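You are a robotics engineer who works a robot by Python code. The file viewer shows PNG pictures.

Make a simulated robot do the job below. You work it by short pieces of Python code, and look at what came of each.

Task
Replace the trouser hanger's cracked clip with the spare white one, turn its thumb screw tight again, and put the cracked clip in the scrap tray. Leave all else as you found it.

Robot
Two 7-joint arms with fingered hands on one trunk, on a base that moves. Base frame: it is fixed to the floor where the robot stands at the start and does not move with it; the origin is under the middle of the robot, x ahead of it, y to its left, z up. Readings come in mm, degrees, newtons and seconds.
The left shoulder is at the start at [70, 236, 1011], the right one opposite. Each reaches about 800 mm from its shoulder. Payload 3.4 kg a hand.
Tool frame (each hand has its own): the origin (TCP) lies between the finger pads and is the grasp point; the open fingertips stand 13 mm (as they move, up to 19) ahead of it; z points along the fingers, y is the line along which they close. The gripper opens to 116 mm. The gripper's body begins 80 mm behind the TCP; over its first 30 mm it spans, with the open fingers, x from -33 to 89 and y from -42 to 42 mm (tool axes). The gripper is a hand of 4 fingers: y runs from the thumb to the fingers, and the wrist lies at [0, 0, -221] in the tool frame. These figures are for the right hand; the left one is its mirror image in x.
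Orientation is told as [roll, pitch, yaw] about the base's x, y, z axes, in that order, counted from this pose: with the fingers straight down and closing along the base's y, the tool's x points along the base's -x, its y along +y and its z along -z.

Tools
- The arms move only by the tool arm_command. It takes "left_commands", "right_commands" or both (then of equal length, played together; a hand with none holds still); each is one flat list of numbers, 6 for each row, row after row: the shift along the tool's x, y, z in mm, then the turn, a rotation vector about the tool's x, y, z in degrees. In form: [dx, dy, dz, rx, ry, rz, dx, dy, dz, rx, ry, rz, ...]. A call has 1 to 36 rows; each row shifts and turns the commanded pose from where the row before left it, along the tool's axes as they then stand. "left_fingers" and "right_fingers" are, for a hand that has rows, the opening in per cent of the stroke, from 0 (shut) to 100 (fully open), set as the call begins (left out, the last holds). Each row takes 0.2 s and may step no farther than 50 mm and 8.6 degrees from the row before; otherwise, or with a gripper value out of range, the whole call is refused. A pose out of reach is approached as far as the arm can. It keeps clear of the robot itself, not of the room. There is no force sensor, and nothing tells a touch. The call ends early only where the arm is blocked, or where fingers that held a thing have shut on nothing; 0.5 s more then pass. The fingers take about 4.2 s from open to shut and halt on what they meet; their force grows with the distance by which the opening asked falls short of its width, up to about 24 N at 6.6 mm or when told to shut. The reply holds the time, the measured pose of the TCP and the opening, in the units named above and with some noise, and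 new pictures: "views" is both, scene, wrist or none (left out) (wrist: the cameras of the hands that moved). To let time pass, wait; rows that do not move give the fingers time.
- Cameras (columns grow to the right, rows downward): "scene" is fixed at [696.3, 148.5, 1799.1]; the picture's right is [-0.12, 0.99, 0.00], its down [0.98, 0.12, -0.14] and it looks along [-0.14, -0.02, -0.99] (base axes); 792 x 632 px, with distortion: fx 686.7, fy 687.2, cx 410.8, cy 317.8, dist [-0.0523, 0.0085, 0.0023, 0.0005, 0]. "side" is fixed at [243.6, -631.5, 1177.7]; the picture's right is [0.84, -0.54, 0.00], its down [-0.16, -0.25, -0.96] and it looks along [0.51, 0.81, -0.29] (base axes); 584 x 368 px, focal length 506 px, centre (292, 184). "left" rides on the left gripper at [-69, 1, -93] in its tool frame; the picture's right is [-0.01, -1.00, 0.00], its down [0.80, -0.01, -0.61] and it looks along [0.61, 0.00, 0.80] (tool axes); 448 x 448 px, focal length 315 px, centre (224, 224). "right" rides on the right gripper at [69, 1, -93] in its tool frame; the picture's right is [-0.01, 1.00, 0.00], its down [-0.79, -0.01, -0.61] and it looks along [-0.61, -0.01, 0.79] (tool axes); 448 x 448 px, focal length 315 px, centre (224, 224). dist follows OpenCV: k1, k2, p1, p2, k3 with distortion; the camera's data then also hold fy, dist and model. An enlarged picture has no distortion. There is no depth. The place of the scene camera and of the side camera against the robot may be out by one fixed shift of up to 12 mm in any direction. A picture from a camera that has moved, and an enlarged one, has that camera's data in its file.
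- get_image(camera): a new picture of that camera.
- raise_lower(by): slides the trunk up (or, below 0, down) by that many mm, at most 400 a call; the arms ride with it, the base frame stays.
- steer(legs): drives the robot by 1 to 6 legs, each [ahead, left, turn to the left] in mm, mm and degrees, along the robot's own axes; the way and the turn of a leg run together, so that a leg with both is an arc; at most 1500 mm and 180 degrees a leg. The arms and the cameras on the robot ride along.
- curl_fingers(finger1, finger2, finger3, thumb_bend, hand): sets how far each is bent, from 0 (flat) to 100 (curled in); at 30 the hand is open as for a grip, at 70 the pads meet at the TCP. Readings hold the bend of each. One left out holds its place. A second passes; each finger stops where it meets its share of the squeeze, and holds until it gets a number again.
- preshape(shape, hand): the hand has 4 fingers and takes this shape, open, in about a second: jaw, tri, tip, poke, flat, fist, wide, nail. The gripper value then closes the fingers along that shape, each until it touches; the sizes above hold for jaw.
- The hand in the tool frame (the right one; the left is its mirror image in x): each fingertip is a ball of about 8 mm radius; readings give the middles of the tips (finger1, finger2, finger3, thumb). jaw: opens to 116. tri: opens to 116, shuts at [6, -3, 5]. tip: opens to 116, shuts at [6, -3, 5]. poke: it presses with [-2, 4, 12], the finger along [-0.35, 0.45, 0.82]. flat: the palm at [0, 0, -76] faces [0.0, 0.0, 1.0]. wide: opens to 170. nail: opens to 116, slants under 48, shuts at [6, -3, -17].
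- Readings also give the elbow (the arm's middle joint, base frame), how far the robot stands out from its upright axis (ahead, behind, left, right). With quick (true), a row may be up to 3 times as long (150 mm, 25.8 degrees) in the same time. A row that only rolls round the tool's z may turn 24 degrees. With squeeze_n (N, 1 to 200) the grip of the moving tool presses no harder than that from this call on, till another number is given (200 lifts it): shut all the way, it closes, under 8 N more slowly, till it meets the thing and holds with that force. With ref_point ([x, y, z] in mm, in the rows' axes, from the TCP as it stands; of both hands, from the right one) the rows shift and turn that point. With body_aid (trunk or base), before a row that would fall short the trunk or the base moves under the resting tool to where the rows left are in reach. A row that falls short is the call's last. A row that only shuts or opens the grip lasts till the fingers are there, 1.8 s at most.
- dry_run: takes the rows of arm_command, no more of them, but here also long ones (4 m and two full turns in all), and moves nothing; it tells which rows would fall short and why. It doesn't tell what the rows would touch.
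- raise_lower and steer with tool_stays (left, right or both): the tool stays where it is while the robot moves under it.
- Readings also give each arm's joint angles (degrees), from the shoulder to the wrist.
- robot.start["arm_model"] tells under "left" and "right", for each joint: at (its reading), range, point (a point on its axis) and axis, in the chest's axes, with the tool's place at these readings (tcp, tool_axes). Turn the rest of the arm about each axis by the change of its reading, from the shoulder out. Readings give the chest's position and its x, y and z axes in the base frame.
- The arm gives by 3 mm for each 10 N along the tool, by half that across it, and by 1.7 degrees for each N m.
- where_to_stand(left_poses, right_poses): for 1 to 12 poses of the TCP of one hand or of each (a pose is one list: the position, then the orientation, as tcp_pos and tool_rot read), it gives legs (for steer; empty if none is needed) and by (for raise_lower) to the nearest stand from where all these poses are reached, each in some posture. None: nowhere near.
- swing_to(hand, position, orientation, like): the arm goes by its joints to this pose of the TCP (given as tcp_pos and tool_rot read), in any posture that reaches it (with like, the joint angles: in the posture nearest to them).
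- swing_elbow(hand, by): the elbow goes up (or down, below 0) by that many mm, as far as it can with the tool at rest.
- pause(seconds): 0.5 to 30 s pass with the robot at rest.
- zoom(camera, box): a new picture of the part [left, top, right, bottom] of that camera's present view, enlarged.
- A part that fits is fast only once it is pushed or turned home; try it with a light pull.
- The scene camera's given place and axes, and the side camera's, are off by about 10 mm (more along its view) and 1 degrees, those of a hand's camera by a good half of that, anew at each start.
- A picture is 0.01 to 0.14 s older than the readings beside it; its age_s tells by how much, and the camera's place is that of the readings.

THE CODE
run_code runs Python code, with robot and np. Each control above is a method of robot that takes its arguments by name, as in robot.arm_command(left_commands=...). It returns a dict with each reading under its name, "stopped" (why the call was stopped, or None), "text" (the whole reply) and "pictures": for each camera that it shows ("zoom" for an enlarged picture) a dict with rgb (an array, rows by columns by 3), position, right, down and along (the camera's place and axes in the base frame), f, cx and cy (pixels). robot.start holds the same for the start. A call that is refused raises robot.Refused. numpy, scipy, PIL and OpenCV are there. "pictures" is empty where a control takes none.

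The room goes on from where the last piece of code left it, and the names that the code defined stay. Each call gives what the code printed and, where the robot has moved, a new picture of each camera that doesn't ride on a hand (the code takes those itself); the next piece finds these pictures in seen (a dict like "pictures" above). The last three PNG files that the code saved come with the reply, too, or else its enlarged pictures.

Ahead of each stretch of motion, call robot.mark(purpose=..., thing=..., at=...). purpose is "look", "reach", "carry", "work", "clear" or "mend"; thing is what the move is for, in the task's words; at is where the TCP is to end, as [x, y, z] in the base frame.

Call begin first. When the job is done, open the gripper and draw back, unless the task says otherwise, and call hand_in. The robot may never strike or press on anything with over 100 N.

Request:
begin()

```text
The code runs in /workdir/runs/start0.
time: 0.0
left_tcp_pos: [366.7, 302.4, 1113.4]
left_tool_rot: [-0.1, 0.0, -0.1]
left_opening: 115.9
left_shape: jaw
left_bend: [30.0, 30.0, 30.0, 30.0]
left_fingertips: [[-19.3, 65.9, 4.9], [19.0, 66.7, 5.3], [19.6, -66.1, 5.4], [-19.1, -65.3, 5.1]]
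left_joint angles: [-2.5, 137.1, 33.1, 91.9, -38.6, 108.0, -63.6]
left_elbow: [104.9, 410.8, 1222.1]
right_tcp_pos: [481.9, -20.6, 1122.7]
right_tool_rot: [0.1, 0.0, 0.0]
right_opening: 115.7
right_shape: jaw
right_bend: [30.0, 30.0, 30.0, 30.0]
right_fingertips: [[18.6, 66.3, 4.9], [-18.8, 65.8, 5.1], [-19.2, -65.8, 4.9], [19.1, -65.9, 4.6]]
right_joint angles: [136.2, -6.1, -112.0, 32.6, -42.7, 115.1, 130.4]
right_elbow: [262.7, -178.3, 1196.8]
trunk travel left (down, up): [-517.0, 423.0]
robot x, y, heading: [1.5, -2.3, 0.1]
stands out: [532.0, 263.0, 489.0, 293.0]
chest position: [2.2, 1.2, 1009.5]
chest axes: [[1.0, 0.0, -0.0023], [0.0, 1.0, -0.0012], [0.0023, 0.0012, 1.0]]
at 0 s; pictures: scene, side
```

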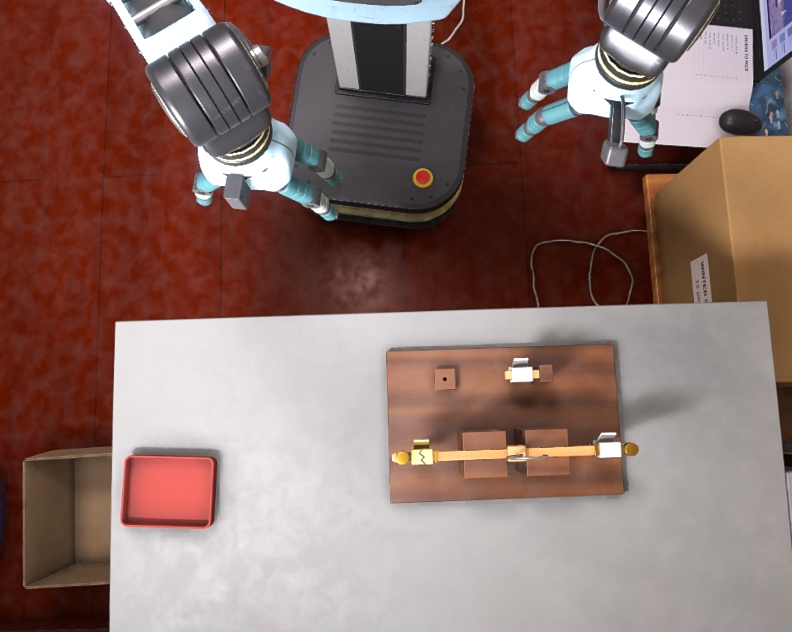

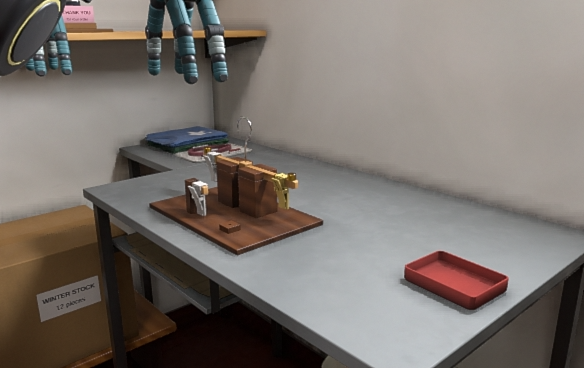

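```python
from PIL import Image
import json
def save(p,name):
    Image.fromarray(np.asarray(p['rgb']).astype(np.uint8)).save(name)
print({k:v for k,v in robot.start.items() if k not in('pictures','text')})
for k,v in robot.start['pictures'].items(): print(k,{a:b for a,b in v.items() if a!='rgb'})
z1=robot.zoom(camera='scene',box=[380,330,650,520])['pictures']['zoom']
z2=robot.zoom(camera='side',box=[170,110,330,250])['pictures']['zoom']
z3=robot.zoom(camera='side',box=[250,160,315,220])['pictures']['zoom']
for z in(z1,z2,z3): print({a:b for a,b in z.items() if a!='rgb'}, z['rgb'].shape)
```

```text
{'stopped': None, 'time': 0.0, 'left_tcp_pos': [366.7, 302.4, 1113.4], 'left_tool_rot': [-0.1, 0.0, -0.1], 'left_opening': 115.9, 'left_shape': 'jaw', 'left_bend': [30.0, 30.0, 30.0, 30.0], 'left_fingertips': [[-19.3, 65.9, 4.9], [19.0, 66.7, 5.3], [19.6, -66.1, 5.4], [-19.1, -65.3, 5.1]], 'left_joint angles': [-2.5, 137.1, 33.1, 91.9, -38.6, 108.0, -63.6], 'left_elbow': [104.9, 410.8, 1222.1], 'right_tcp_pos': [481.9, -20.6, 1122.7], 'right_tool_rot': [0.1, 0.0, 0.0], 'right_opening': 115.7, 'right_shape': 'jaw', 'right_bend': [30.0, 30.0, 30.0, 30.0], 'right_fingertips': [[18.6, 66.3, 4.9], [-18.8, 65.8, 5.1], [-19.2, -65.8, 4.9], [19.1, -65.9, 4.6]], 'right_joint angles': [136.2, -6.1, -112.0, 32.6, -42.7, 115.1, 130.4], 'right_elbow': [262.7, -178.3, 1196.8], 'trunk travel left (down, up)': [-517.0, 423.0], 'robot x, y, heading': [1.5, -2.3, 0.1], 'stands out': [532.0, 263.0, 489.0, 293.0], 'chest position': [2.2, 1.2, 1009.5], 'chest axes': [[1.0, 0.0, -0.0023], [0.0, 1.0, -0.0012], [0.0023, 0.0012, 1.0]], 'arm_model': {'left': {'at': [-2.46, 137.13, 33.1, 91.91, -38.63, 108.04, -63.61], 'range': [[-66.0, 170.0], [-23.0, 147.0], [-147.0, 147.0], [2.0, 144.0], [-164.0, 164.0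], [-115.0, 115.0], [-172.0, 172.0]], 'point': [[67.7, 168.0, 0.4], [67.7, 234.9, 0.5], [70.1, 290.6, 60.7], [100.3, 409.2, 210.7], [184.6, 387.2, 262.3], [360.1, 299.9, 326.7], [360.3, 300.0, 271.7]], 'axis': [[0.0, -1.0, -0.0012], [0.9992, 0.0001, -0.0406], [-0.0298, -0.6794, -0.7331], [0.5225, 0.6147, -0.5909], [-0.8507, 0.4231, -0.3121], [0.4445, 0.8958, 0.0028], [-0.0035, -0.0013, 1.0]], 'slides': [False, False, False, False, False, False, False], 'tcp': [360.9, 300.2, 105.3], 'tool_axes': [[-1.0, 0.0, -0.0035], [0.0, 1.0, 0.0013], [0.0035, 0.0013, -1.0]]}, 'right': {'at': [136.2, -6.14, -111.96, 32.6, -42.73, 115.07, 130.44], 'range': [[-66.0, 170.0], [-23.0, 147.0], [-147.0, 147.0], [2.0, 144.0], [-164.0, 164.0], [-115.0, 115.0], [-172.0, 172.0]], 'point': [[67.7, -170.4, 0.0], [67.7, -237.3, 0.0], [124.0, -228.6, 59.0], [261.3, -181.8, 187.3], [333.7, -145.5, 247.9], [475.6, -24.4, 336.4], [475.8, -24.3, 281.4]], 'axis': [[0.0, -1.0, -0.0012], [0.7233, 0.0008, -0.6905], [0.6866, 0.1062, 0.7193], [-0.6985, 0.3712, 0.6119], [0.6872, 0.5865, 0.4287], [-0.6486, 0.7611, -0.0015], [0.0051, 0.0024, -1.0]], 'slides': [False, False, False, False, False, False, False], 'tcp': [476.7, -23.9, 115.0], 'tool_axes': [[-1.0, 0.0, -0.0051], [0.0, 1.0, 0.0024], [0.0051, 0.0024, -1.0]]}}}
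scene {'position': array([ 696.3,  148.5, 1799.1]), 'right': array([-0.1173,  0.9931,  0.    ]), 'down': array([ 0.9837,  0.1162, -0.1372]), 'along': array([-0.1363, -0.0161, -0.9905]), 'f': 686.7, 'cx': 410.8, 'cy': 317.8, 'fy': 687.2, 'dist': array([-0.0523,  0.0085,  0.0023,  0.0005,  0.    ]), 'model': 'radial', 'age_s': 0.086}
right {'position': array([ 412.9,  -20.9, 1216.1]), 'right': array([8.1e-03, 1.0e+00, 8.0e-04]), 'down': array([ 0.7948, -0.0069,  0.6068]), 'along': array([ 0.6068, -0.0042, -0.7948]), 'f': 314.9, 'cx': 224.0, 'cy': 224.0, 'age_s': 0.079}
left {'position': array([ 434.2,  301.8, 1205.6]), 'right': array([ 9.5e-03, -1.0e+00,  7.0e-04]), 'down': array([-0.7945, -0.0071,  0.6072]), 'along': array([-0.6071, -0.0063, -0.7946]), 'f': 314.9, 'cx': 224.0, 'cy': 224.0, 'age_s': 0.082}
side {'position': array([ 243.6, -631.5, 1177.7]), 'right': array([ 0.8448, -0.5351,  0.    ]), 'down': array([-0.1552, -0.2451, -0.957 ]), 'along': array([ 0.512 ,  0.8085, -0.2901]), 'f': 505.5, 'cx': 292.0, 'cy': 184.0, 'age_s': 0.099}
{'position': array([ 696.3,  148.5, 1799.1]), 'right': array([-0.1173,  0.9931,  0.    ]), 'down': array([ 0.9837,  0.1162, -0.1372]), 'along': array([-0.1363, -0.0161, -0.9905]), 'f': 1997.5, 'cx': 90.0, 'cy': 2.5, 'age_s': 0.086} (632, 792, 3)
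{'position': array([ 243.6, -631.5, 1177.7]), 'right': array([ 0.8448, -0.5351,  0.    ]), 'down': array([-0.1552, -0.2451, -0.957 ]), 'along': array([ 0.512 ,  0.8085, -0.2901]), 'f': 1328.8, 'cx': 402.4, 'cy': 194.5, 'age_s': 0.099} (368, 584, 3)
{'position': array([ 243.6, -631.5, 1177.7]), 'right': array([ 0.8448, -0.5351,  0.    ]), 'down': array([-0.1552, -0.2451, -0.957 ]), 'along': array([ 0.512 ,  0.8085, -0.2901]), 'f': 3100.6, 'cx': 350.3, 'cy': 147.2, 'age_s': 0.099} (368, 584, 3)
at 0 s; pictures: 002_zoom.png, 003_zoom.png, 004_zoom.png
```

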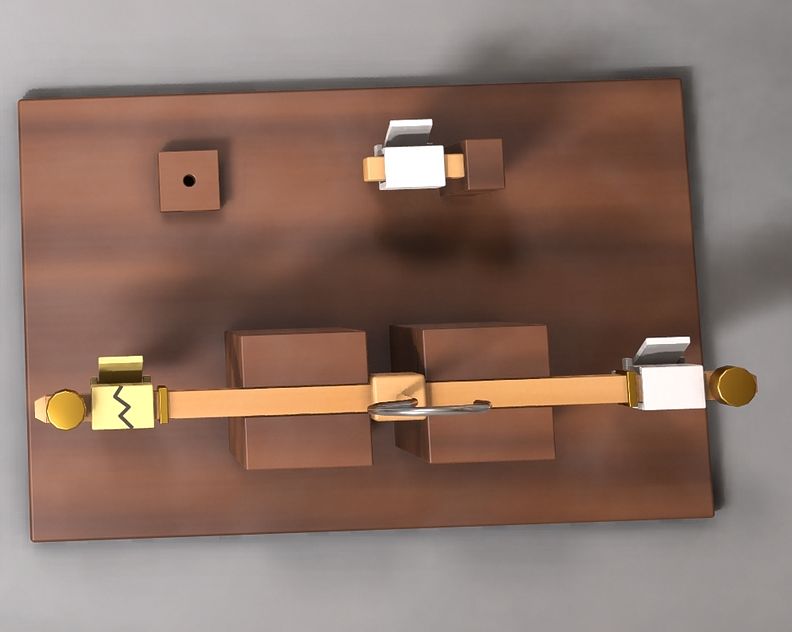

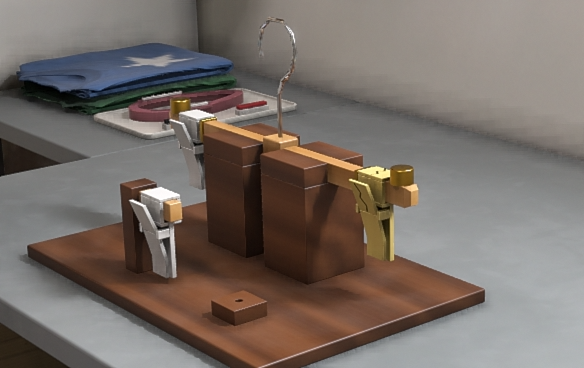

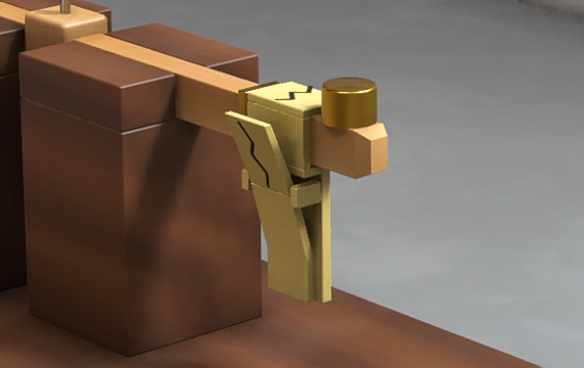

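```python
Z={}
def zm(name,cam,box):
    p=robot.zoom(camera=cam,box=box)['pictures']['zoom']; Z[name]=p; save(p,name+'.png'); print(name,p['f'],p['cx'],p['cy']); return p
Z['s0']=z1;Z['d0']=z2;Z['d1']=z3
zm('s_crack','scene',[385,425,455,481])
zm('s_spare','scene',[490,345,560,401])
zm('d_spare','side',[175,172,245,237])
```

```text
s_crack 7732.7 292.6 -1206.9
s_spare 7736.5 -892.5 -306.0
d_spare 2862.1 756.2 67.9
at 0 s; pictures: s_crack.png, s_spare.png, d_spare.png
```

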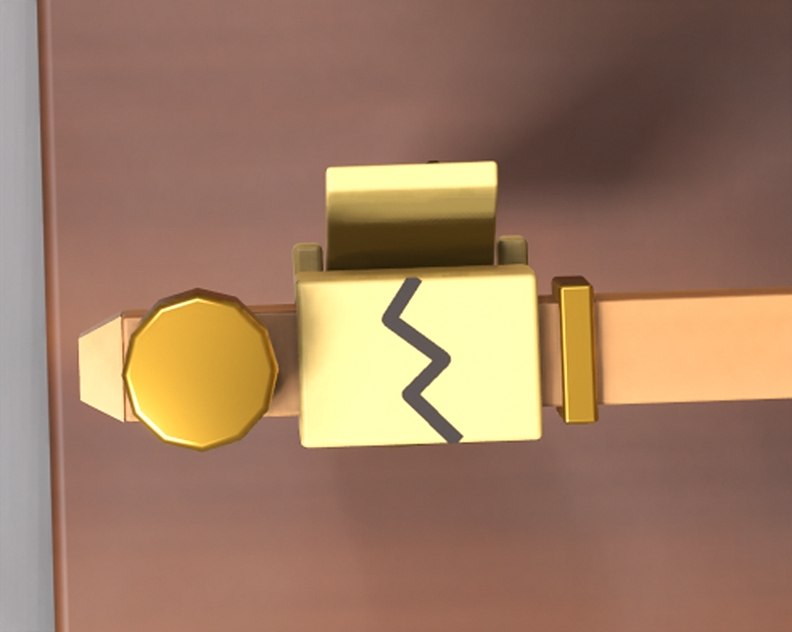

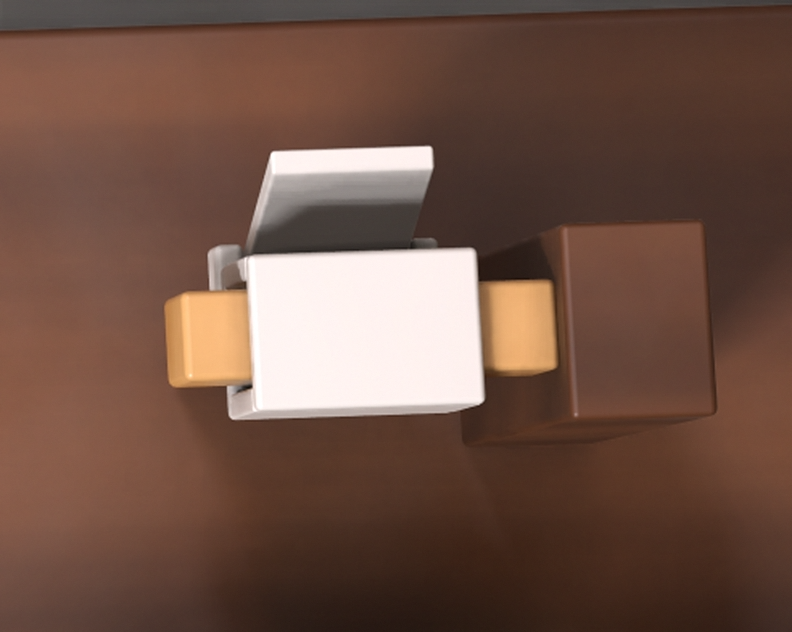

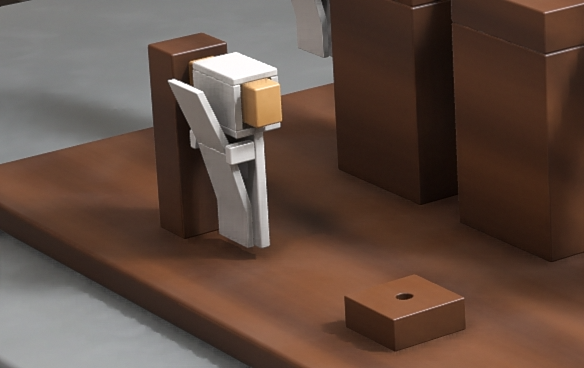

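```python
import cv2
from scipy.spatial.transform import Rotation as Rot
np.set_printoptions(precision=2,suppress=True,linewidth=150)
def ray(p,u,v):
    x=(u-p['cx'])/p['f']; y=(v-p['cy'])/p.get('fy',p['f'])
    if 'dist' in p:
        K=np.array([[p['f'],0,p['cx']],[0,p['fy'],p['cy']],[0,0,1]])
        x,y=cv2.undistortPoints(np.array([[[u,v]]],float),K,np.array(p['dist']))[0,0]
    d=np.array(p['right'])*x+np.array(p['down'])*y+np.array(p['along'])
    return np.array(p['position'],float),d/np.linalg.norm(d)
def tri(*rays):
    A=np.zeros((3,3));b=np.zeros(3)
    for o,d in rays:
        M=np.eye(3)-np.outer(d,d);A+=M;b+=M@o
    X=np.linalg.solve(A,b)
    return X,[round(float(np.linalg.norm(np.cross(X-o,d))),2) for o,d in rays]
def onz(p,u,v,z):
    o,d=ray(p,u,v);return o+d*(z-o[2])/d[2]
def proj(p,X):
    d=np.array(X,float)-p['position'];z=d@p['along']
    return np.array([p['cx']+p['f']*(d@p['right'])/z,p['cy']+p['f']*(d@p['down'])/z])
pairs={
'screwtop':(('s_crack',200,372),('d1',349,85)),
'hole':(('s0',189,181),('d_spare',404,296)),
'crack top near-end':(('s_crack',299,277),('d1',303,111)),
'crack top near-in':(('s_crack',534,267),('d1',246,91)),
'spare top near-end':(('s_spare',250,256),('d_spare',238,78)),
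'spare top far-end':(('s_spare',255,410),('d_spare',277,68)),
'spare top far-in':(('s_spare',484,402),('d_spare',235,52)),
'board near right':(('s0',19,100),('d0',250,365)),
'board far right':(('s0',31,541),('d0',485,290)),
'board near left':(('s0',681,79),('d0',27,247)),
'screw2':(('s0',736,386),('d0',180,99)),
'post top near-left':(('s_spare',703,221),('d_spare',148,45)),
}
for k,(a,b) in pairs.items():
    print(k,*tri(ray(Z[a[0]],*a[1:]),ray(Z[b[0]],*b[1:])))
S=robot.start['pictures']
print('tray', tri(ray(S['scene'],216,456),ray(S['side'],404,266)), tri(ray(S['scene'],122,526),ray(S['side'],509,277)))
save(S['right'],'r0.png');save(S['left'],'l0.png')
zm('s_hand','scene',[180,110,360,250])
```

```text
screwtop [746.67 148.91 916.95] [7.9, 7.9]
hole [635.63 194.8  821.31] [8.7, 8.7]
crack top near-end [735.57 158.59 907.76] [7.72, 7.72]
crack top near-in [730.92 185.   908.54] [8.1, 8.1]
spare top near-end [613.36 279.61 879.97] [8.12, 8.12]
spare top far-end [630.54 282.44 880.18] [9.17, 9.17]
spare top far-in [626.06 309.42 879.95] [9.51, 9.51]
board near right [603.58 107.82 810.74] [10.42, 10.42]
board far right [816.69 139.43 811.32] [8.14, 8.14]
board near left [553.65 433.83 806.56] [10.29, 10.29]
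screw2 [699.87 436.88 917.29] [10.08, 10.08]
post top near-left [601.71 333.01 880.35] [9.37, 9.37]
tray (array([ 785.4 , -113.76,  822.4 ]), [3.66, 3.66]) (array([ 894.74, -227.62,  823.72]), [6.42, 6.42])
s_hand 2972.8 1012.0 918.8
at 0 s; pictures: r0.png, l0.png, s_hand.png
```

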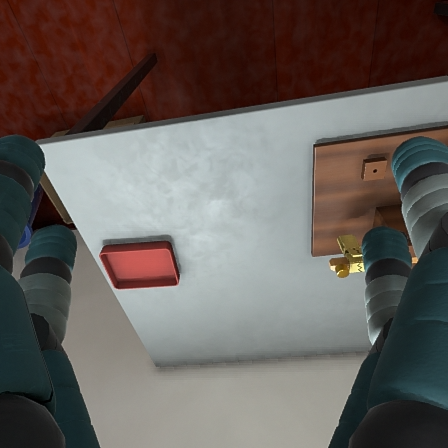

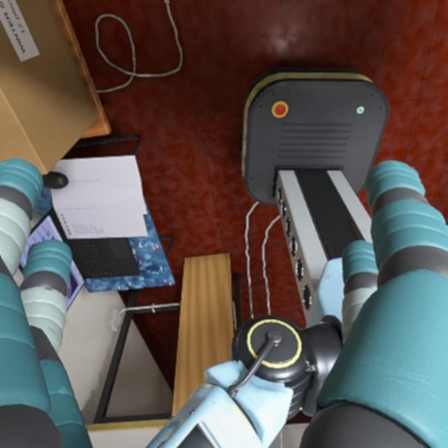

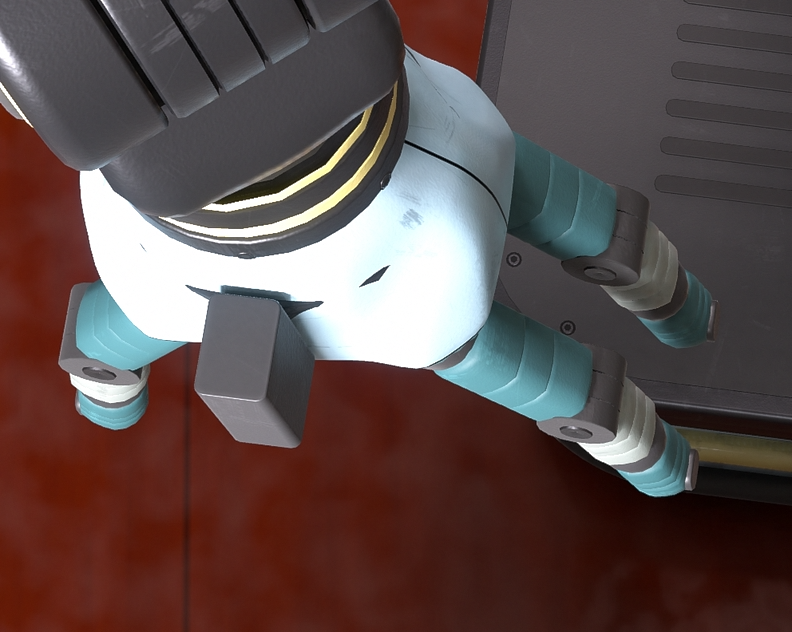

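```python
r=robot.get_image(camera='right'); print({k:v for k,v in r.items() if k!='pictures'})
for i in range(4):
    p=robot.get_image(camera='right')['pictures']['right']; print(p['position'],p['along']*1000,p['right']*1000)
zm('r0_board','right',[300,130,450,290])
zm('d_screw','side',[276,168,306,192])
zm('d_hand','side',[130,0,250,95])
```

```text
{'stopped': None, 'text': 'taken', 'taken': ''}
[ 412.9  -20.9 1216.1] [ 606.8   -4.2 -794.8] [   8.1 1000.     0.8]
[ 412.9  -20.9 1216.1] [ 606.8   -4.2 -794.8] [   8.1 1000.     0.8]
[ 412.9  -20.9 1216.1] [ 606.8   -4.2 -794.8] [   8.1 1000.     0.8]
[ 412.9  -20.9 1216.1] [ 606.8   -4.2 -794.8] [   8.1 1000.     0.8]
Traceback (most recent call last):
  File "code4", line 5, in <module>
    zm('r0_board','right',[300,130,450,290])
    ~~^^^^^^^^^^^^^^^^^^^^^^^^^^^^^^^^^^^^^^
  File "code2", line 4, in zm
    p=robot.zoom(camera=cam,box=box)['pictures']['zoom']; Z[name]=p; save(p,name+'.png'); print(name,p['f'],p['cx'],p['cy']); return p
      ~~~~~~~~~~^^^^^^^^^^^^^^^^^^^^
Refused: 450 is not a number from 0 to 448
at 0 s; pictures: none, as the robot has not moved
```

```python
zm('r0_board','right',[295,135,445,285])
zm('d_screw','side',[276,168,306,192])
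zm('d_hand','side',[130,0,250,95])
```

```text
r0_board 940.5 -212.1 265.8
d_screw 7751.5 307.3 245.3
d_hand 1958.3 687.1 712.8
at 0 s; pictures: r0_board.png, d_screw.png, d_hand.png
```

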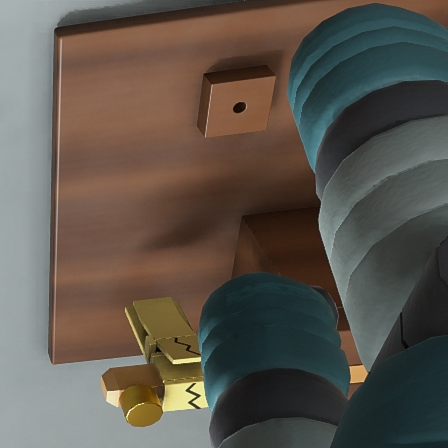

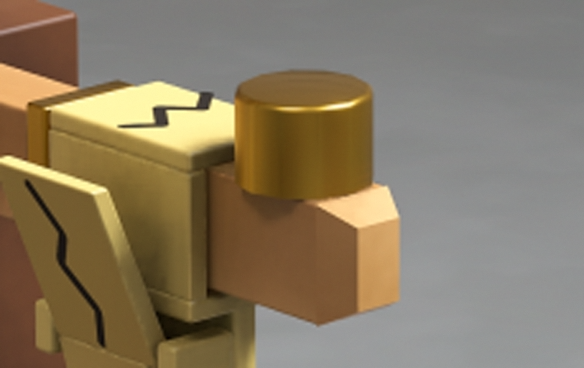

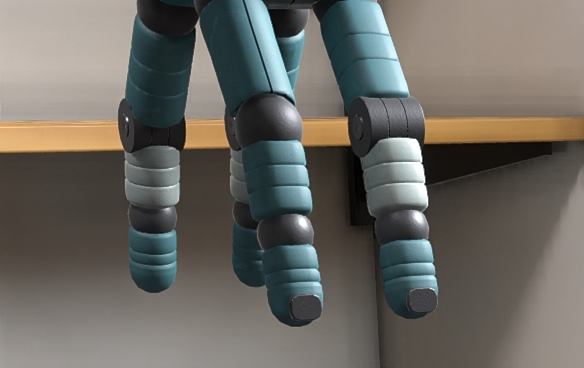

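```python
for k,a,b,c in [('hole',('s0',189,181),('d_spare',404,296),('r0_board',239,107.5)),('screw',('s_crack',200,372),('d1',349,85),('r0_board',143.5,413)),('bnr',('s0',19,100),('d0',250,365),('r0_board',58,36)),('bfr',('s0',31,541),('d0',485,290),('r0_board',53,364))]:
    R=[ray(Z[q[0]],*q[1:]) for q in (a,b,c)]
    print(k,tri(R[0],R[2]),tri(R[1],R[2]),tri(*R))
for uv in [(116,321),(766,301),(440,311)]: print('table',onz(S['scene'],*uv,797))
for z in (200,250,300): print('base front',z,onz(S['scene'],390,212,z),onz(S['scene'],470,120,z),onz(S['scene'],292,110,z))
print('estop',tri(ray(S['scene'],423,177),ray(S['left'],280,109)))
print('chest front',onz(S['scene'],390,22,1000))
print('hook',tri(ray(Z['s0'],369,409),ray(Z['d0'],296,48)),tri(ray(Z['s0'],435,412),ray(Z['d0'],276,18)),tri(ray(Z['s0'],398,396),ray(Z['d0'],280,136)))
print(robot.where_to_stand(left_poses=[[747,149,922,0,0,0],[747,149,990,0,0,0]],right_poses=[[742,172,900,0,0,99],[622,296,872,0,0,99],[840,-170,870,0,0,99]]))
zm('d_under','side',[60,170,460,368])
```

```text
hole (array([638.48, 196.38, 798.6 ]), [5.81, 5.81]) (array([620.84, 185.73, 827.22]), [1.0, 1.0]) (array([632.55, 194.06, 817.68]), [11.08, 7.79, 6.95])
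screw (array([753.21, 147.86, 893.65]), [3.6, 3.6]) (array([727.3 , 136.99, 920.29]), [2.8, 2.8]) (array([744.23, 147.31, 911.16]), [9.88, 8.86, 8.17])
bnr (array([607.47, 106.19, 780.57]), [5.28, 5.28]) (array([588.15,  99.37, 817.78]), [0.04, 0.04]) (array([600.08, 105.79, 807.77]), [12.86, 9.36, 7.28])
bfr (array([825.05, 138.88, 783.15]), [4.81, 4.81]) (array([797.28, 131.  , 814.82]), [3.46, 3.46]) (array([813.98, 138.66, 805.3 ]), [10.93, 8.35, 9.05])
table [ 614.17 -302.78  797.  ]
table [470.11 657.61 797.  ]
table [543.29 173.81 797.  ]
base front 200 [226.88  42.61 200.  ] [-29.49 209.57 200.  ] [  -4.85 -230.42  200.  ]
base front 250 [241.55  45.92 250.  ] [ -6.79 207.66 250.  ] [  17.07 -218.57  250.  ]
base front 300 [256.23  49.23 300.  ] [ 15.9  205.75 300.  ] [  38.99 -206.73  300.  ]
estop (array([100.47, 109.03, 122.57]), [2.24, 2.24])
chest front [ 214.12   64.96 1000.  ]
hook (array([726.54, 269.17, 987.34]), [8.65, 8.65]) (array([ 722.79,  292.25, 1007.7 ]), [9.65, 9.65]) (array([722.64, 292.06, 912.5 ]), [9.02, 9.02])
{'stopped': None, 'text': 'legs: [[375.0, 150.0, 0.0]]\nby: 100.0', 'legs': [[375.0, 150.0, 0.0]], 'by': 100.0, 'pictures': {}}
d_under 738.1 338.7 99.4
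at 0 s; pictures: scene, side, d_under.png
```

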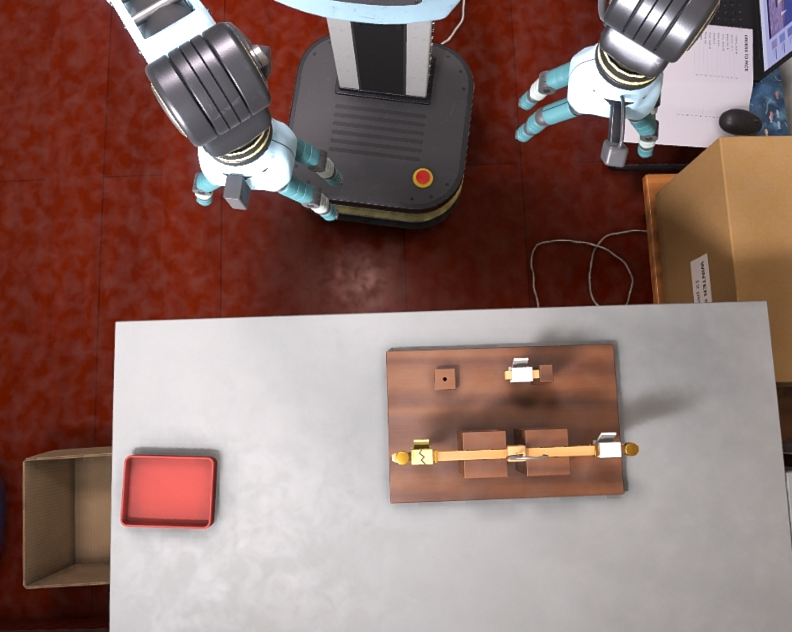

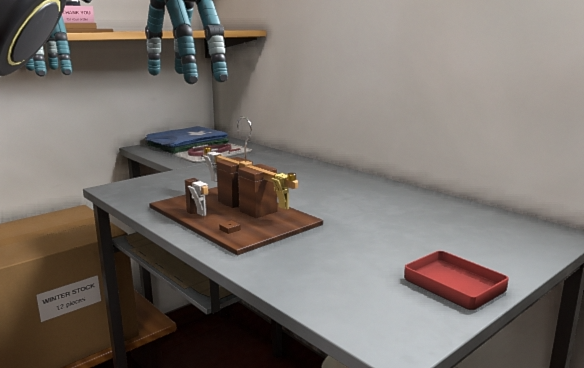

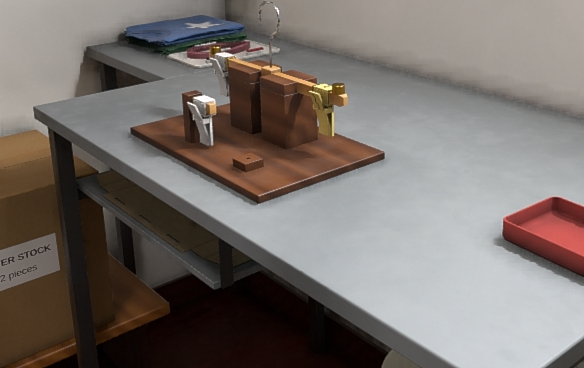

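```python
from scipy.optimize import least_squares
AM=robot.start['arm_model']
R0=np.diag([-1.,1,-1])
def Rrpy(rpy): return Rot.from_euler('xyz',rpy,degrees=True).as_matrix()@R0
def rpyR(R): return Rot.from_matrix(R@R0.T).as_euler('xyz',degrees=True)
def fk(h,q):
    m=AM[h];R=np.eye(3);t=np.zeros(3);pts=[]
    for i in range(7):
        a=np.array(m['axis'][i]);a=a/np.linalg.norm(a);p=np.array(m['point'][i])
        pts.append(R@p+t)
        Ri=cv2.Rodrigues(a*np.radians(q[i]-m['at'][i]))[0]
        t=t+R@(p-Ri@p);R=R@Ri
    return R@np.array(m['tcp'])+t,R@np.array(m['tool_axes']).T,pts
def ik(h,P,Rw,chest,head,q0,w=0.02):
    C=Rot.from_euler('z',head,degrees=True).as_matrix()
    Pl=C.T@(np.array(P)-chest);Rl=C.T@Rw
    rg=np.array(AM[h]['range']);mid=rg.mean(1);hw=(rg[:,1]-rg[:,0])/2
    def f(q):
        p,R,_=fk(h,q)
        return np.r_[p-Pl,Rot.from_matrix(R@Rl.T).as_rotvec()*300,w*30*((q-mid)/hw)**3*np.r_[1,1,1,1,1,1,.1],w*.2*(q-q0)]
    s=least_squares(f,np.clip(q0,rg[:,0]+.1,rg[:,1]-.1),bounds=(rg[:,0],rg[:,1]))
    return s.x,np.linalg.norm(s.fun[:6]),C@fk(h,s.x)[2][3]+chest
for z in (1200,1240,1280): print('grey box',onz(Z['s_hand'],250,420,z))
for chest,head in [([300,100,1110],8),([300,100,1200],8),([300,100,1300],8),([330,80,1250],8)]:
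    print(chest,head)
    q=np.array(AM['left']['at'])
    for n,P,y in [('screw',[745,148,922],0),('park',[600,420,1080],0)]:
        q,e,el=ik('left',P,Rrpy([0,0,y]),np.array(chest),head,q);print(' L',n,q.round(),round(e,1),el.round())
    q=np.array(AM['right']['at'])
    for n,P,y in [('clip',[742,172,900],99),('tray',[840,-170,880],60),('spare',[622,296,872],99)]:
        q,e,el=ik('right',P,Rrpy([0,0,y]),np.array(chest),head,q);print(' R',n,q.round(),round(e,1),el.round())
```

```text
grey box [ 528.31  -31.17 1200.  ]
grey box [ 539.53  -19.18 1240.  ]
grey box [ 550.74   -7.18 1280.  ]
[300, 100, 1110] 8
 L screw [-66. 147.  72. 111. -73.  70. -25.] 85.1 [ 541.  498. 1202.]
 L park [ -8. 118.  36. 121. -52.  96. -54.] 0.0 [ 344.  578. 1252.]
 R clip [ 105.   12. -105.   89.  -75.   79.   72.] 0.0 [ 668. -119. 1172.]
 R tray [  97.   62. -100.   92.  -87.   86.   67.] 0.0 [ 582. -331. 1123.]
 R spare [ 95. -12. -97.  81. -84.  82.  91.] 0.0 [ 647.   -6. 1130.]
[300, 100, 1200] 8
 L screw [-66. 147.  59. 115. -79.  56. -24.] 105.5 [ 542.  501. 1287.]
 L park [-11. 114.  26. 131. -63.  85. -51.] 0.0 [ 348.  591. 1317.]
 R clip [  93.   11. -107.   86.  -86.   73.   73.] 0.0 [ 675. -113. 1206.]
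 R tray [ 82.  60. -97.  89. -94.  76.  67.] 0.0 [ 588. -325. 1175.]
 R spare [ 79. -13. -99.  77. -99.  81.  90.] 0.0 [ 641.   -4. 1146.]
[300, 100, 1300] 8
 L screw [-66. 147.  47. 117. -86.  43. -22.] 146.5 [ 542.  504. 1381.]
 L park [-22. 115.  17. 135. -78.  69. -47.] 0.0 [ 372.  594. 1405.]
 R clip [  79.    8. -109.   77.  -96.   68.   71.] 0.0 [ 667.  -99. 1240.]
 R tray [ 68.  54. -95.  78. -99.  66.  65.] 0.0 [ 598. -303. 1230.]
 R spare [  62.  -15. -100.   64. -114.   77.   84.] 0.0 [ 609.    3. 1175.]
[330, 80, 1250] 8
 L screw [-66. 147.  52. 119. -84.  50. -20.] 99.4 [ 572.  482. 1333.]
 L park [  7. 117.  -3. 138. -68.  74. -55.] 0.0 [ 343.  567. 1374.]
 R clip [  86.    7. -109.   85.  -92.   71.   79.] 0.0 [ 702. -113. 1223.]
 R tray [ 75.  60. -96.  94. -99.  71.  73.] 0.0 [ 613. -346. 1205.]
 R spare [  68.  -18. -100.   70. -109.   81.   90.] 0.0 [ 643.   -3. 1151.]
at 0 s; pictures: none, as the robot has not moved
```

```python
for chest,head in [([280,90,1110],8),([280,90,1200],8),([280,90,1280],8),([310,70,1200],8)]:
    print(chest,head)
    q=np.array([70,35,-80,85,-80,75,0.])
    for n,P,y in [('screw',[745,148,922],0),('screw',[745,148,922],-90),('up',[745,148,1060],-90),('park',[600,480,1080],-90)]:
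        q,e,el=ik('left',P,Rrpy([0,0,y]),np.array(chest),head,q);print(' L',n,y,q.round(),round(e,1),el.round())
    q=np.array([70,35,-80,85,-80,75,0.])
    for n,P,y in [('clip',[742,172,900],99),('tray',[840,-170,880],60),('spare',[622,296,872],99)]:
        q,e,el=ik('right',P,Rrpy([0,0,y]),np.array(chest),head,q);print(' R',n,q.round(),round(e,1),el.round())
```

```text
[280, 90, 1110] 8
 L screw 0 [100.  13. -97.  83. -79.  86. -28.] 0.0 [ 576.  401. 1157.]
 L screw -90 [ 102.   12.  -99.   83.  -77.   85. -119.] 0.0 [ 575.  400. 1164.]
 L up -90 [ 120.    9. -100.   73.  -60.   95. -125.] 0.0 [ 550.  379. 1243.]
 L park -90 [ 128.   76.  -96.  111.  -69.  115. -149.] 0.0 [ 354.  598. 1166.]
 R clip [ 98.  10. -98.  81. -81.  85.  69.] 0.0 [ 652. -118. 1146.]
 R tray [ 95.  58. -98.  86. -87.  86.  66.] 0.0 [ 579. -326. 1121.]
 R spare [ 94. -14. -97.  74. -84.  83.  87.] 0.0 [ 623.   -7. 1125.]
[280, 90, 1200] 8
 L screw 0 [ 89.  12. -98.  83. -90.  81. -28.] 0.0 [ 581.  400. 1190.]
 L screw -90 [  90.   12. -100.   83.  -88.   80. -118.] 0.0 [ 581.  399. 1196.]
 L up -90 [ 109.   12.  -99.   81.  -71.   88. -120.] 0.0 [ 568.  396. 1284.]
 L park -90 [ 108.   83.  -89.  120.  -79.  105. -149.] 0.0 [ 335.  606. 1220.]
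 R clip [ 85.  10. -98.  79. -93.  80.  69.] 0.0 [ 653. -115. 1174.]
 R tray [ 80.  56. -94.  83. -94.  78.  66.] 0.0 [ 583. -319. 1169.]
 R spare [ 78. -15. -98.  70. -99.  81.  85.] 0.0 [ 615.   -5. 1143.]
[280, 90, 1280] 8
 L screw 0 [ 78.  10. -99.  77. -99.  76. -29.] 0.0 [ 576.  390. 1220.]
 L screw -90 [  79.   10. -101.   77.  -98.   75. -119.] 0.0 [ 577.  389. 1224.]
 L up -90 [  98.   13.  -99.   84.  -82.   83. -118.] 0.0 [ 579.  401. 1312.]
 L park -90 [  90.   86.  -86.  124.  -88.   93. -150.] 0.0 [ 324.  607. 1283.]
 R clip [  74.    7.  -98.   72. -102.   76.   67.] 0.0 [ 642. -105. 1201.]
 R tray [ 69.  51. -91.  74. -99.  70.  63.] 0.0 [ 587. -302. 1209.]
 R spare [  65.  -17.  -99.   60. -111.   78.   80.] 0.0 [ 590.    2. 1168.]
[310, 70, 1200] 8
 L screw 0 [ 89.  19. -99.  94. -91.  81. -23.] 0.0 [ 601.  412. 1193.]
 L screw -90 [  91.   19. -101.   94.  -89.   79. -113.] 0.0 [ 601.  410. 1201.]
 L up -90 [ 110.   19.  -99.   93.  -71.   87. -116.] 0.0 [ 586.  408. 1289.]
 L park -90 [  99.   91.  -79.  124.  -79.  106. -153.] 0.0 [ 329.  586. 1210.]
 R clip [ 85.   7. -99.  82. -93.  80.  75.] 0.0 [ 682. -122. 1175.]
 R tray [ 80.  59. -94.  92. -96.  78.  73.] 0.0 [ 603. -349. 1169.]
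 R spare [  76.  -19.  -98.   68. -101.   82.   88.] 0.0 [ 632.   -5. 1138.]
at 0 s; pictures: none, as the robot has not moved
```

```python
def show(r,hs=('left','right')):
    print('t',r.get('time'),'stopped',r['stopped'])
    for h in hs:
        print(h,r[h+'_tcp_pos'],r[h+'_tool_rot'],'open',r[h+'_opening'],r[h+'_shape'],'q',r[h+'_joint angles'])
        print('   tips',r[h+'_fingertips'],'bend',r[h+'_bend'])
robot.mark(purpose='reach',thing='thumb screw',at=[606,451,1113])
r=robot.steer(legs=[[291,82,8]]);print(r['text'])
Z['r1']=robot.get_image(camera='right')['pictures']['right'];save(Z['r1'],'r1.png')
r=robot.raise_lower(by=180,tool_stays='both');print(r['text'])
```

```text
time: 2.6
left_tcp_pos: [598.2, 455.8, 1113.9]
left_tool_rot: [-0.1, 0.2, 8.5]
left_opening: 115.9
left_shape: jaw
left_bend: [30.0, 30.0, 30.0, 30.0]
left_fingertips: [[-19.3, 65.9, 4.9], [19.0, 66.7, 5.3], [19.6, -66.1, 5.4], [-19.1, -65.3, 5.1]]
left_joint angles: [-2.5, 137.1, 33.1, 91.9, -38.6, 108.0, -63.6]
left_elbow: [320.5, 527.2, 1221.9]
right_tcp_pos: [761.8, 154.3, 1121.7]
right_tool_rot: [0.0, 0.1, 8.6]
right_opening: 115.7
right_shape: jaw
right_bend: [30.0, 30.0, 30.0, 30.0]
right_fingertips: [[18.6, 66.3, 4.9], [-18.8, 65.8, 5.1], [-19.2, -65.8, 4.9], [19.1, -65.9, 4.6]]
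right_joint angles: [136.1, -6.3, -112.0, 32.3, -42.8, 115.3, 130.3]
right_elbow: [568.6, -40.4, 1196.2]
trunk travel left (down, up): [-517.0, 423.0]
robot x, y, heading: [280.8, 99.4, 8.4]
stands out: [533.0, 263.0, 489.0, 293.0]
chest position: [283.6, 104.4, 1010.4]
chest axes: [[0.9888, 0.1489, -0.0031], [-0.1489, 0.9889, -0.0014], [0.0029, 0.0018, 1.0]]
time: 5.8
left_tcp_pos: [597.8, 455.7, 1113.6]
left_tool_rot: [-0.1, 0.1, 8.5]
left_opening: 115.9
left_shape: jaw
left_bend: [30.0, 30.0, 30.0, 30.0]
left_fingertips: [[-19.3, 65.9, 4.9], [19.0, 66.7, 5.3], [19.6, -66.1, 5.4], [-19.1, -65.3, 5.1]]
left_joint angles: [-2.9, 122.2, 19.6, 121.0, -54.5, 85.8, -53.9]
left_elbow: [314.4, 572.8, 1342.4]
right_tcp_pos: [760.9, 152.6, 1121.9]
right_tool_rot: [0.1, 0.0, 8.6]
right_opening: 115.7
right_shape: jaw
right_bend: [30.0, 30.0, 30.0, 30.0]
right_fingertips: [[18.6, 66.3, 4.9], [-18.8, 65.8, 5.1], [-19.2, -65.8, 4.9], [19.1, -65.9, 4.6]]
right_joint angles: [130.4, 10.3, -117.1, 77.3, -47.3, 84.3, 145.0]
right_elbow: [602.6, -111.9, 1353.0]
trunk travel left (down, up): [-697.0, 243.0]
robot x, y, heading: [280.8, 99.4, 8.4]
stands out: [531.0, 263.0, 542.0, 332.0]
chest position: [284.8, 103.8, 1187.6]
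chest axes: [[0.9888, 0.1489, -0.0024], [-0.1489, 0.9889, -0.0012], [0.0022, 0.0015, 1.0]]
at 6 s; pictures: scene, side, r1.png
```

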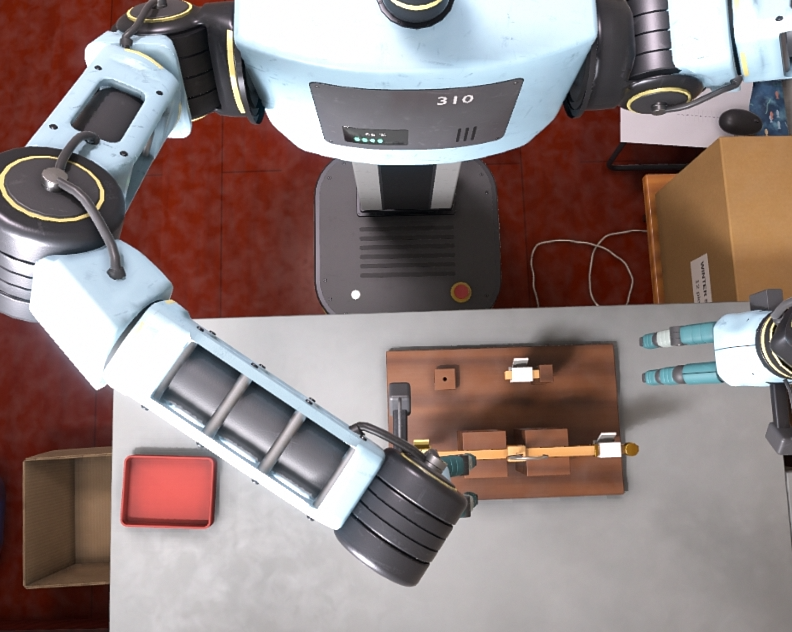

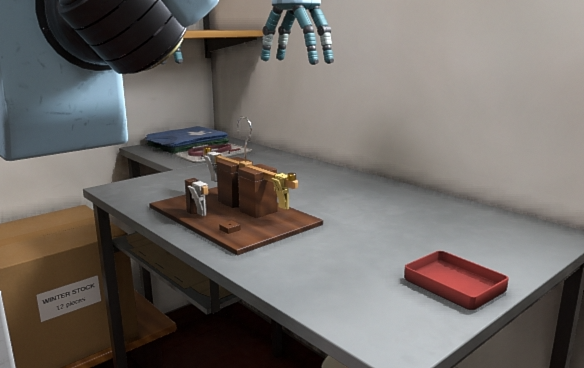

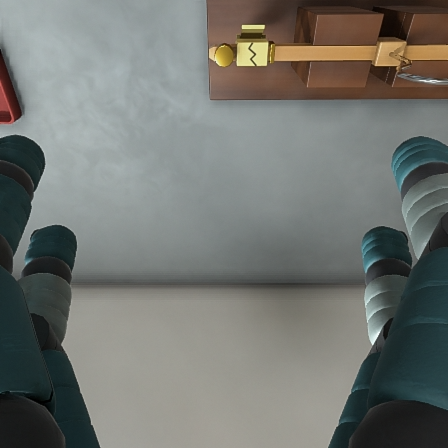

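```python
last=r
RD={}
def zm(name,cam,box):
    p=robot.zoom(camera=cam,box=[float(b) for b in box])['pictures']['zoom']; p['cam']=cam; Z[name]=p; RD[name]=last; save(p,name+'.png'); print(name,p['f'],p['cx'],p['cy'],p['position']); return p
def im(name,cam):
    p=robot.get_image(camera=cam)['pictures'][cam]; p['cam']=cam; Z[name]=p; RD[name]=last; save(p,name+'.png'); return p
zm('r2_crack','right',[200,5,290,95])
zm('d_hand2','side',[245,0,350,72])
robot.mark(purpose='reach',thing='thumb screw',at=[745,148,922])
last=robot.preshape(shape='tri',hand='left');show(last,['left'])
im('l2','left');
```

```text
r2_crack 1567.5 119.5 1090.1 [ 691.9  141.2 1215.5]
d_hand2 2583.8 263.9 940.4 [ 243.6 -631.5 1177.7]
t 6.7 stopped None
left [597.8, 455.6, 1113.9] [-0.1, 0.1, 8.5] open 115.9 tri q [-2.9, 122.3, 19.6, 120.9, -54.5, 85.9, -53.9]
   tips [[-19.3, 65.9, 4.9], [19.0, 66.7, 5.3], [19.6, -66.1, 5.4], [-19.1, -65.3, 5.1]] bend [30.0, 30.0, 30.0, 30.0]
at 7 s; pictures: scene, side, r2_crack.png, d_hand2.png, l2.png
```

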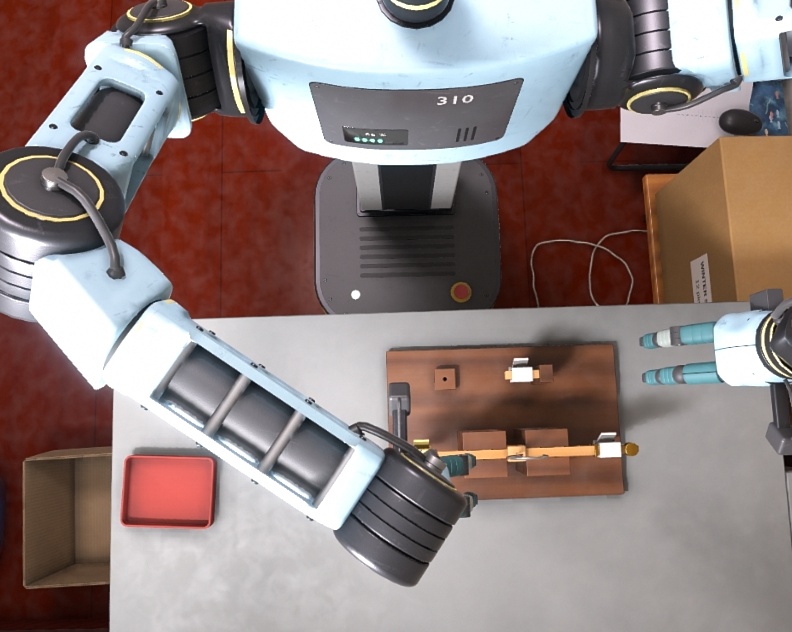

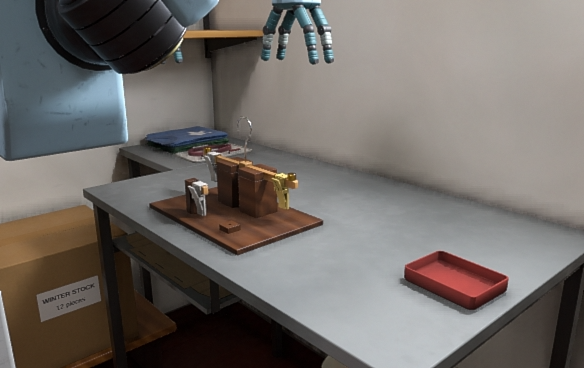

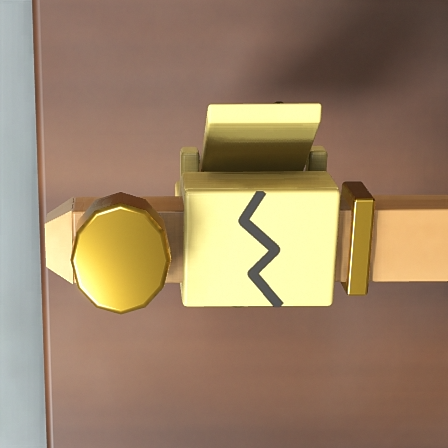

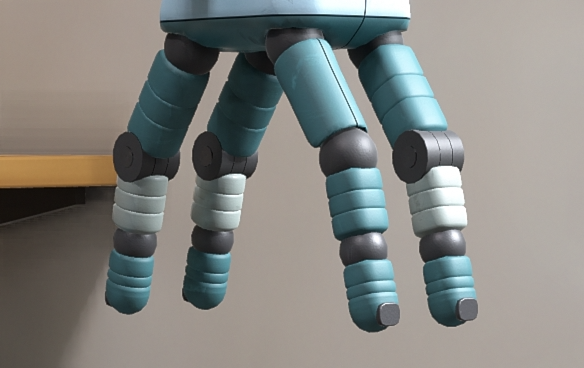

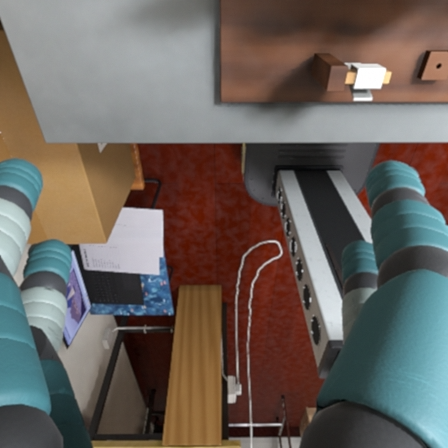

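```python
zm('l2_spare','left',[305,20,448,130])
CMD={}
def meas(h,r=None):
    r=r or last
    return np.array(r[h+'_tcp_pos'],float),Rrpy(r[h+'_tool_rot'])
def sync(h): CMD[h]=meas(h)
sync('left');sync('right')
def rows_from(h,poses):
    P,R=CMD[h];out=[]
    for P1,R1 in poses:
        out+=list(R.T@(P1-P))+list(np.degrees(Rot.from_matrix(R.T@R1).as_rotvec()));P,R=P1,R1
    return [round(float(x),4) for x in out]
def path(h,wps,step=40,ang=8,n=None,blend=0):
    """poses through waypoints (P,R), corners rounded"""
    W=[CMD[h]]+[(np.array(p,float),R) for p,R in wps]
    dense=[]
    for (Pa,Ra),(Pb,Rb) in zip(W[:-1],W[1:]):
        rv=Rot.from_matrix(Ra.T@Rb).as_rotvec()
        c=max(np.linalg.norm(Pb-Pa)/step,np.degrees(np.linalg.norm(rv))/ang)
        k=max(1,int(np.ceil(c*20)))
        for i in range(1,k+1): dense.append((Pa+(Pb-Pa)*i/k,Ra@Rot.from_rotvec(rv*i/k).as_matrix()))
    dense=[W[0]]+dense;N=len(dense)-1
    if blend:
        Ps=np.array([d[0] for d in dense]);w=int(blend/step*20)
        dense=[(Ps[i-min(w,i,N-i):i+min(w,i,N-i)+1].mean(0),dense[i][1]) for i in range(N+1)]
    n=n or max(1,int(np.ceil(N/20*1.02)))
    return [dense[int(round(N*i/n))] for i in range(1,n+1)]
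def play(left=None,right=None,dry=False,**kw):
    global last
    a={};n=max(len(left or []),len(right or []))
    for h,p in(('left',left),('right',right)):
        if p is not None:
            p=list(p)+[(p[-1] if p else CMD[h])]*(n-len(p));a[h+'_commands']=rows_from(h,p)
    if dry: return robot.dry_run(**a)['text']
    last=robot.arm_command(**a,**kw)
    for h,p in(('left',left),('right',right)):
        if p: CMD[h]=p[-1]
    if last['stopped']: print('STOPPED',last['stopped'])
    return last
def Ry(y): return Rrpy([0,0,y])
pr=path('right',[([775,20,1090],Ry(55)),([782,-80,985],Ry(99))])
print(len(pr),play(right=pr,dry=True))
```

```text
l2_spare 986.5 -253.8 690.8 [ 666.2  465.3 1206.1]
12 every row is in reach
right fingertips at the last pose, as now bent (base frame): [[719.0, -111.0, 982.0], [713.0, -73.0, 981.0], [843.0, -53.0, 981.0], [849.0, -90.0, 981.0]]
at 7 s; pictures: scene, side, l2_spare.png
```

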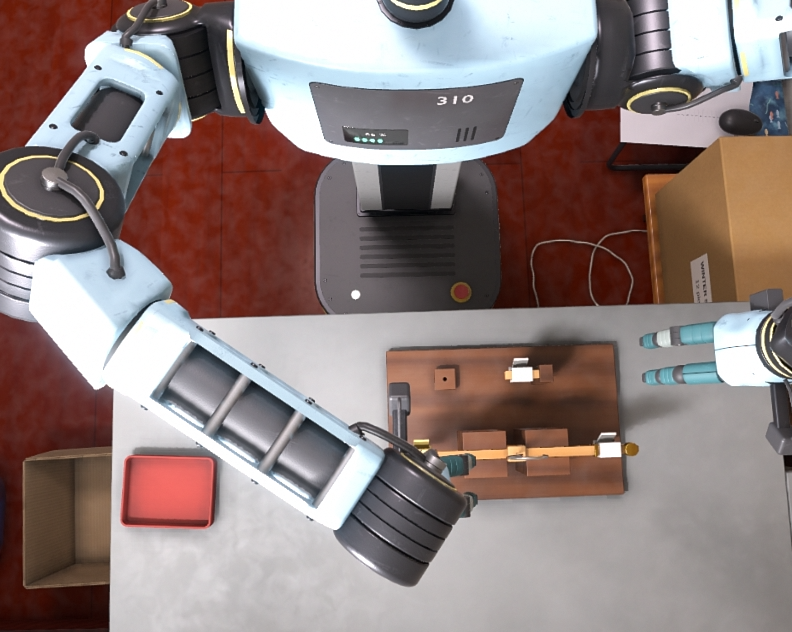

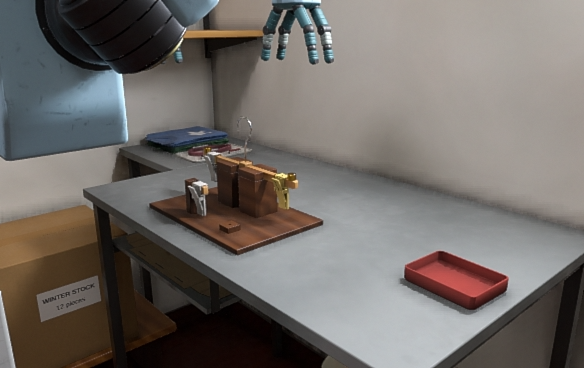

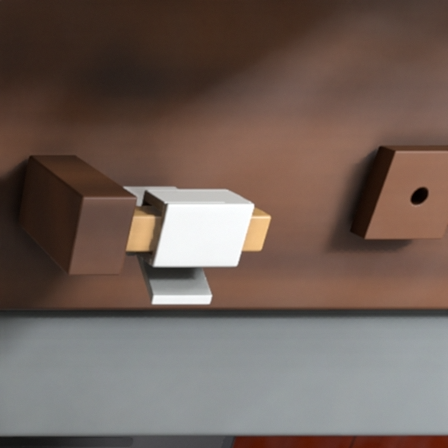

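```python
robot.mark(purpose='reach',thing='cracked clip',at=[782,-80,985])
play(left=[],right=pr,left_fingers=30);show(last)
p=im('r3','right');c=proj(p,[745,160,900]);print(c)
zm('r3_crack','right',[c[0]-37,c[1]-37,c[0]+37,c[1]+37])
im('l3','left');
```

```text
t 10.4 stopped None
left [596.1, 454.5, 1114.4] [-0.1, 0.1, 8.5] open 34.1 tri q [-2.6, 122.0, 19.3, 121.5, -54.7, 85.7, -53.6]
   tips [[-18.8, 25.5, 5.4], [19.1, 24.7, 4.7], [19.4, -24.9, 4.4], [-18.6, -25.2, 3.9]] bend [58.0, 58.0, 58.0, 58.0]
right [781.2, -80.5, 986.7] [0.1, 0.0, 98.9] open 115.7 jaw q [120.4, 54.1, -124.1, 105.4, -75.3, 77.5, 44.1]
   tips [[18.6, 66.3, 4.9], [-18.8, 65.8, 5.1], [-19.2, -65.8, 4.9], [19.1, -65.9, 4.6]] bend [30.0, 30.0, 30.0, 30.0]
[224.06 355.93]
r3_crack 1906.4 223.4 -574.5 [ 791.3 -150.1 1080.9]
at 10 s; pictures: scene, side, r3.png, r3_crack.png, l3.png
```

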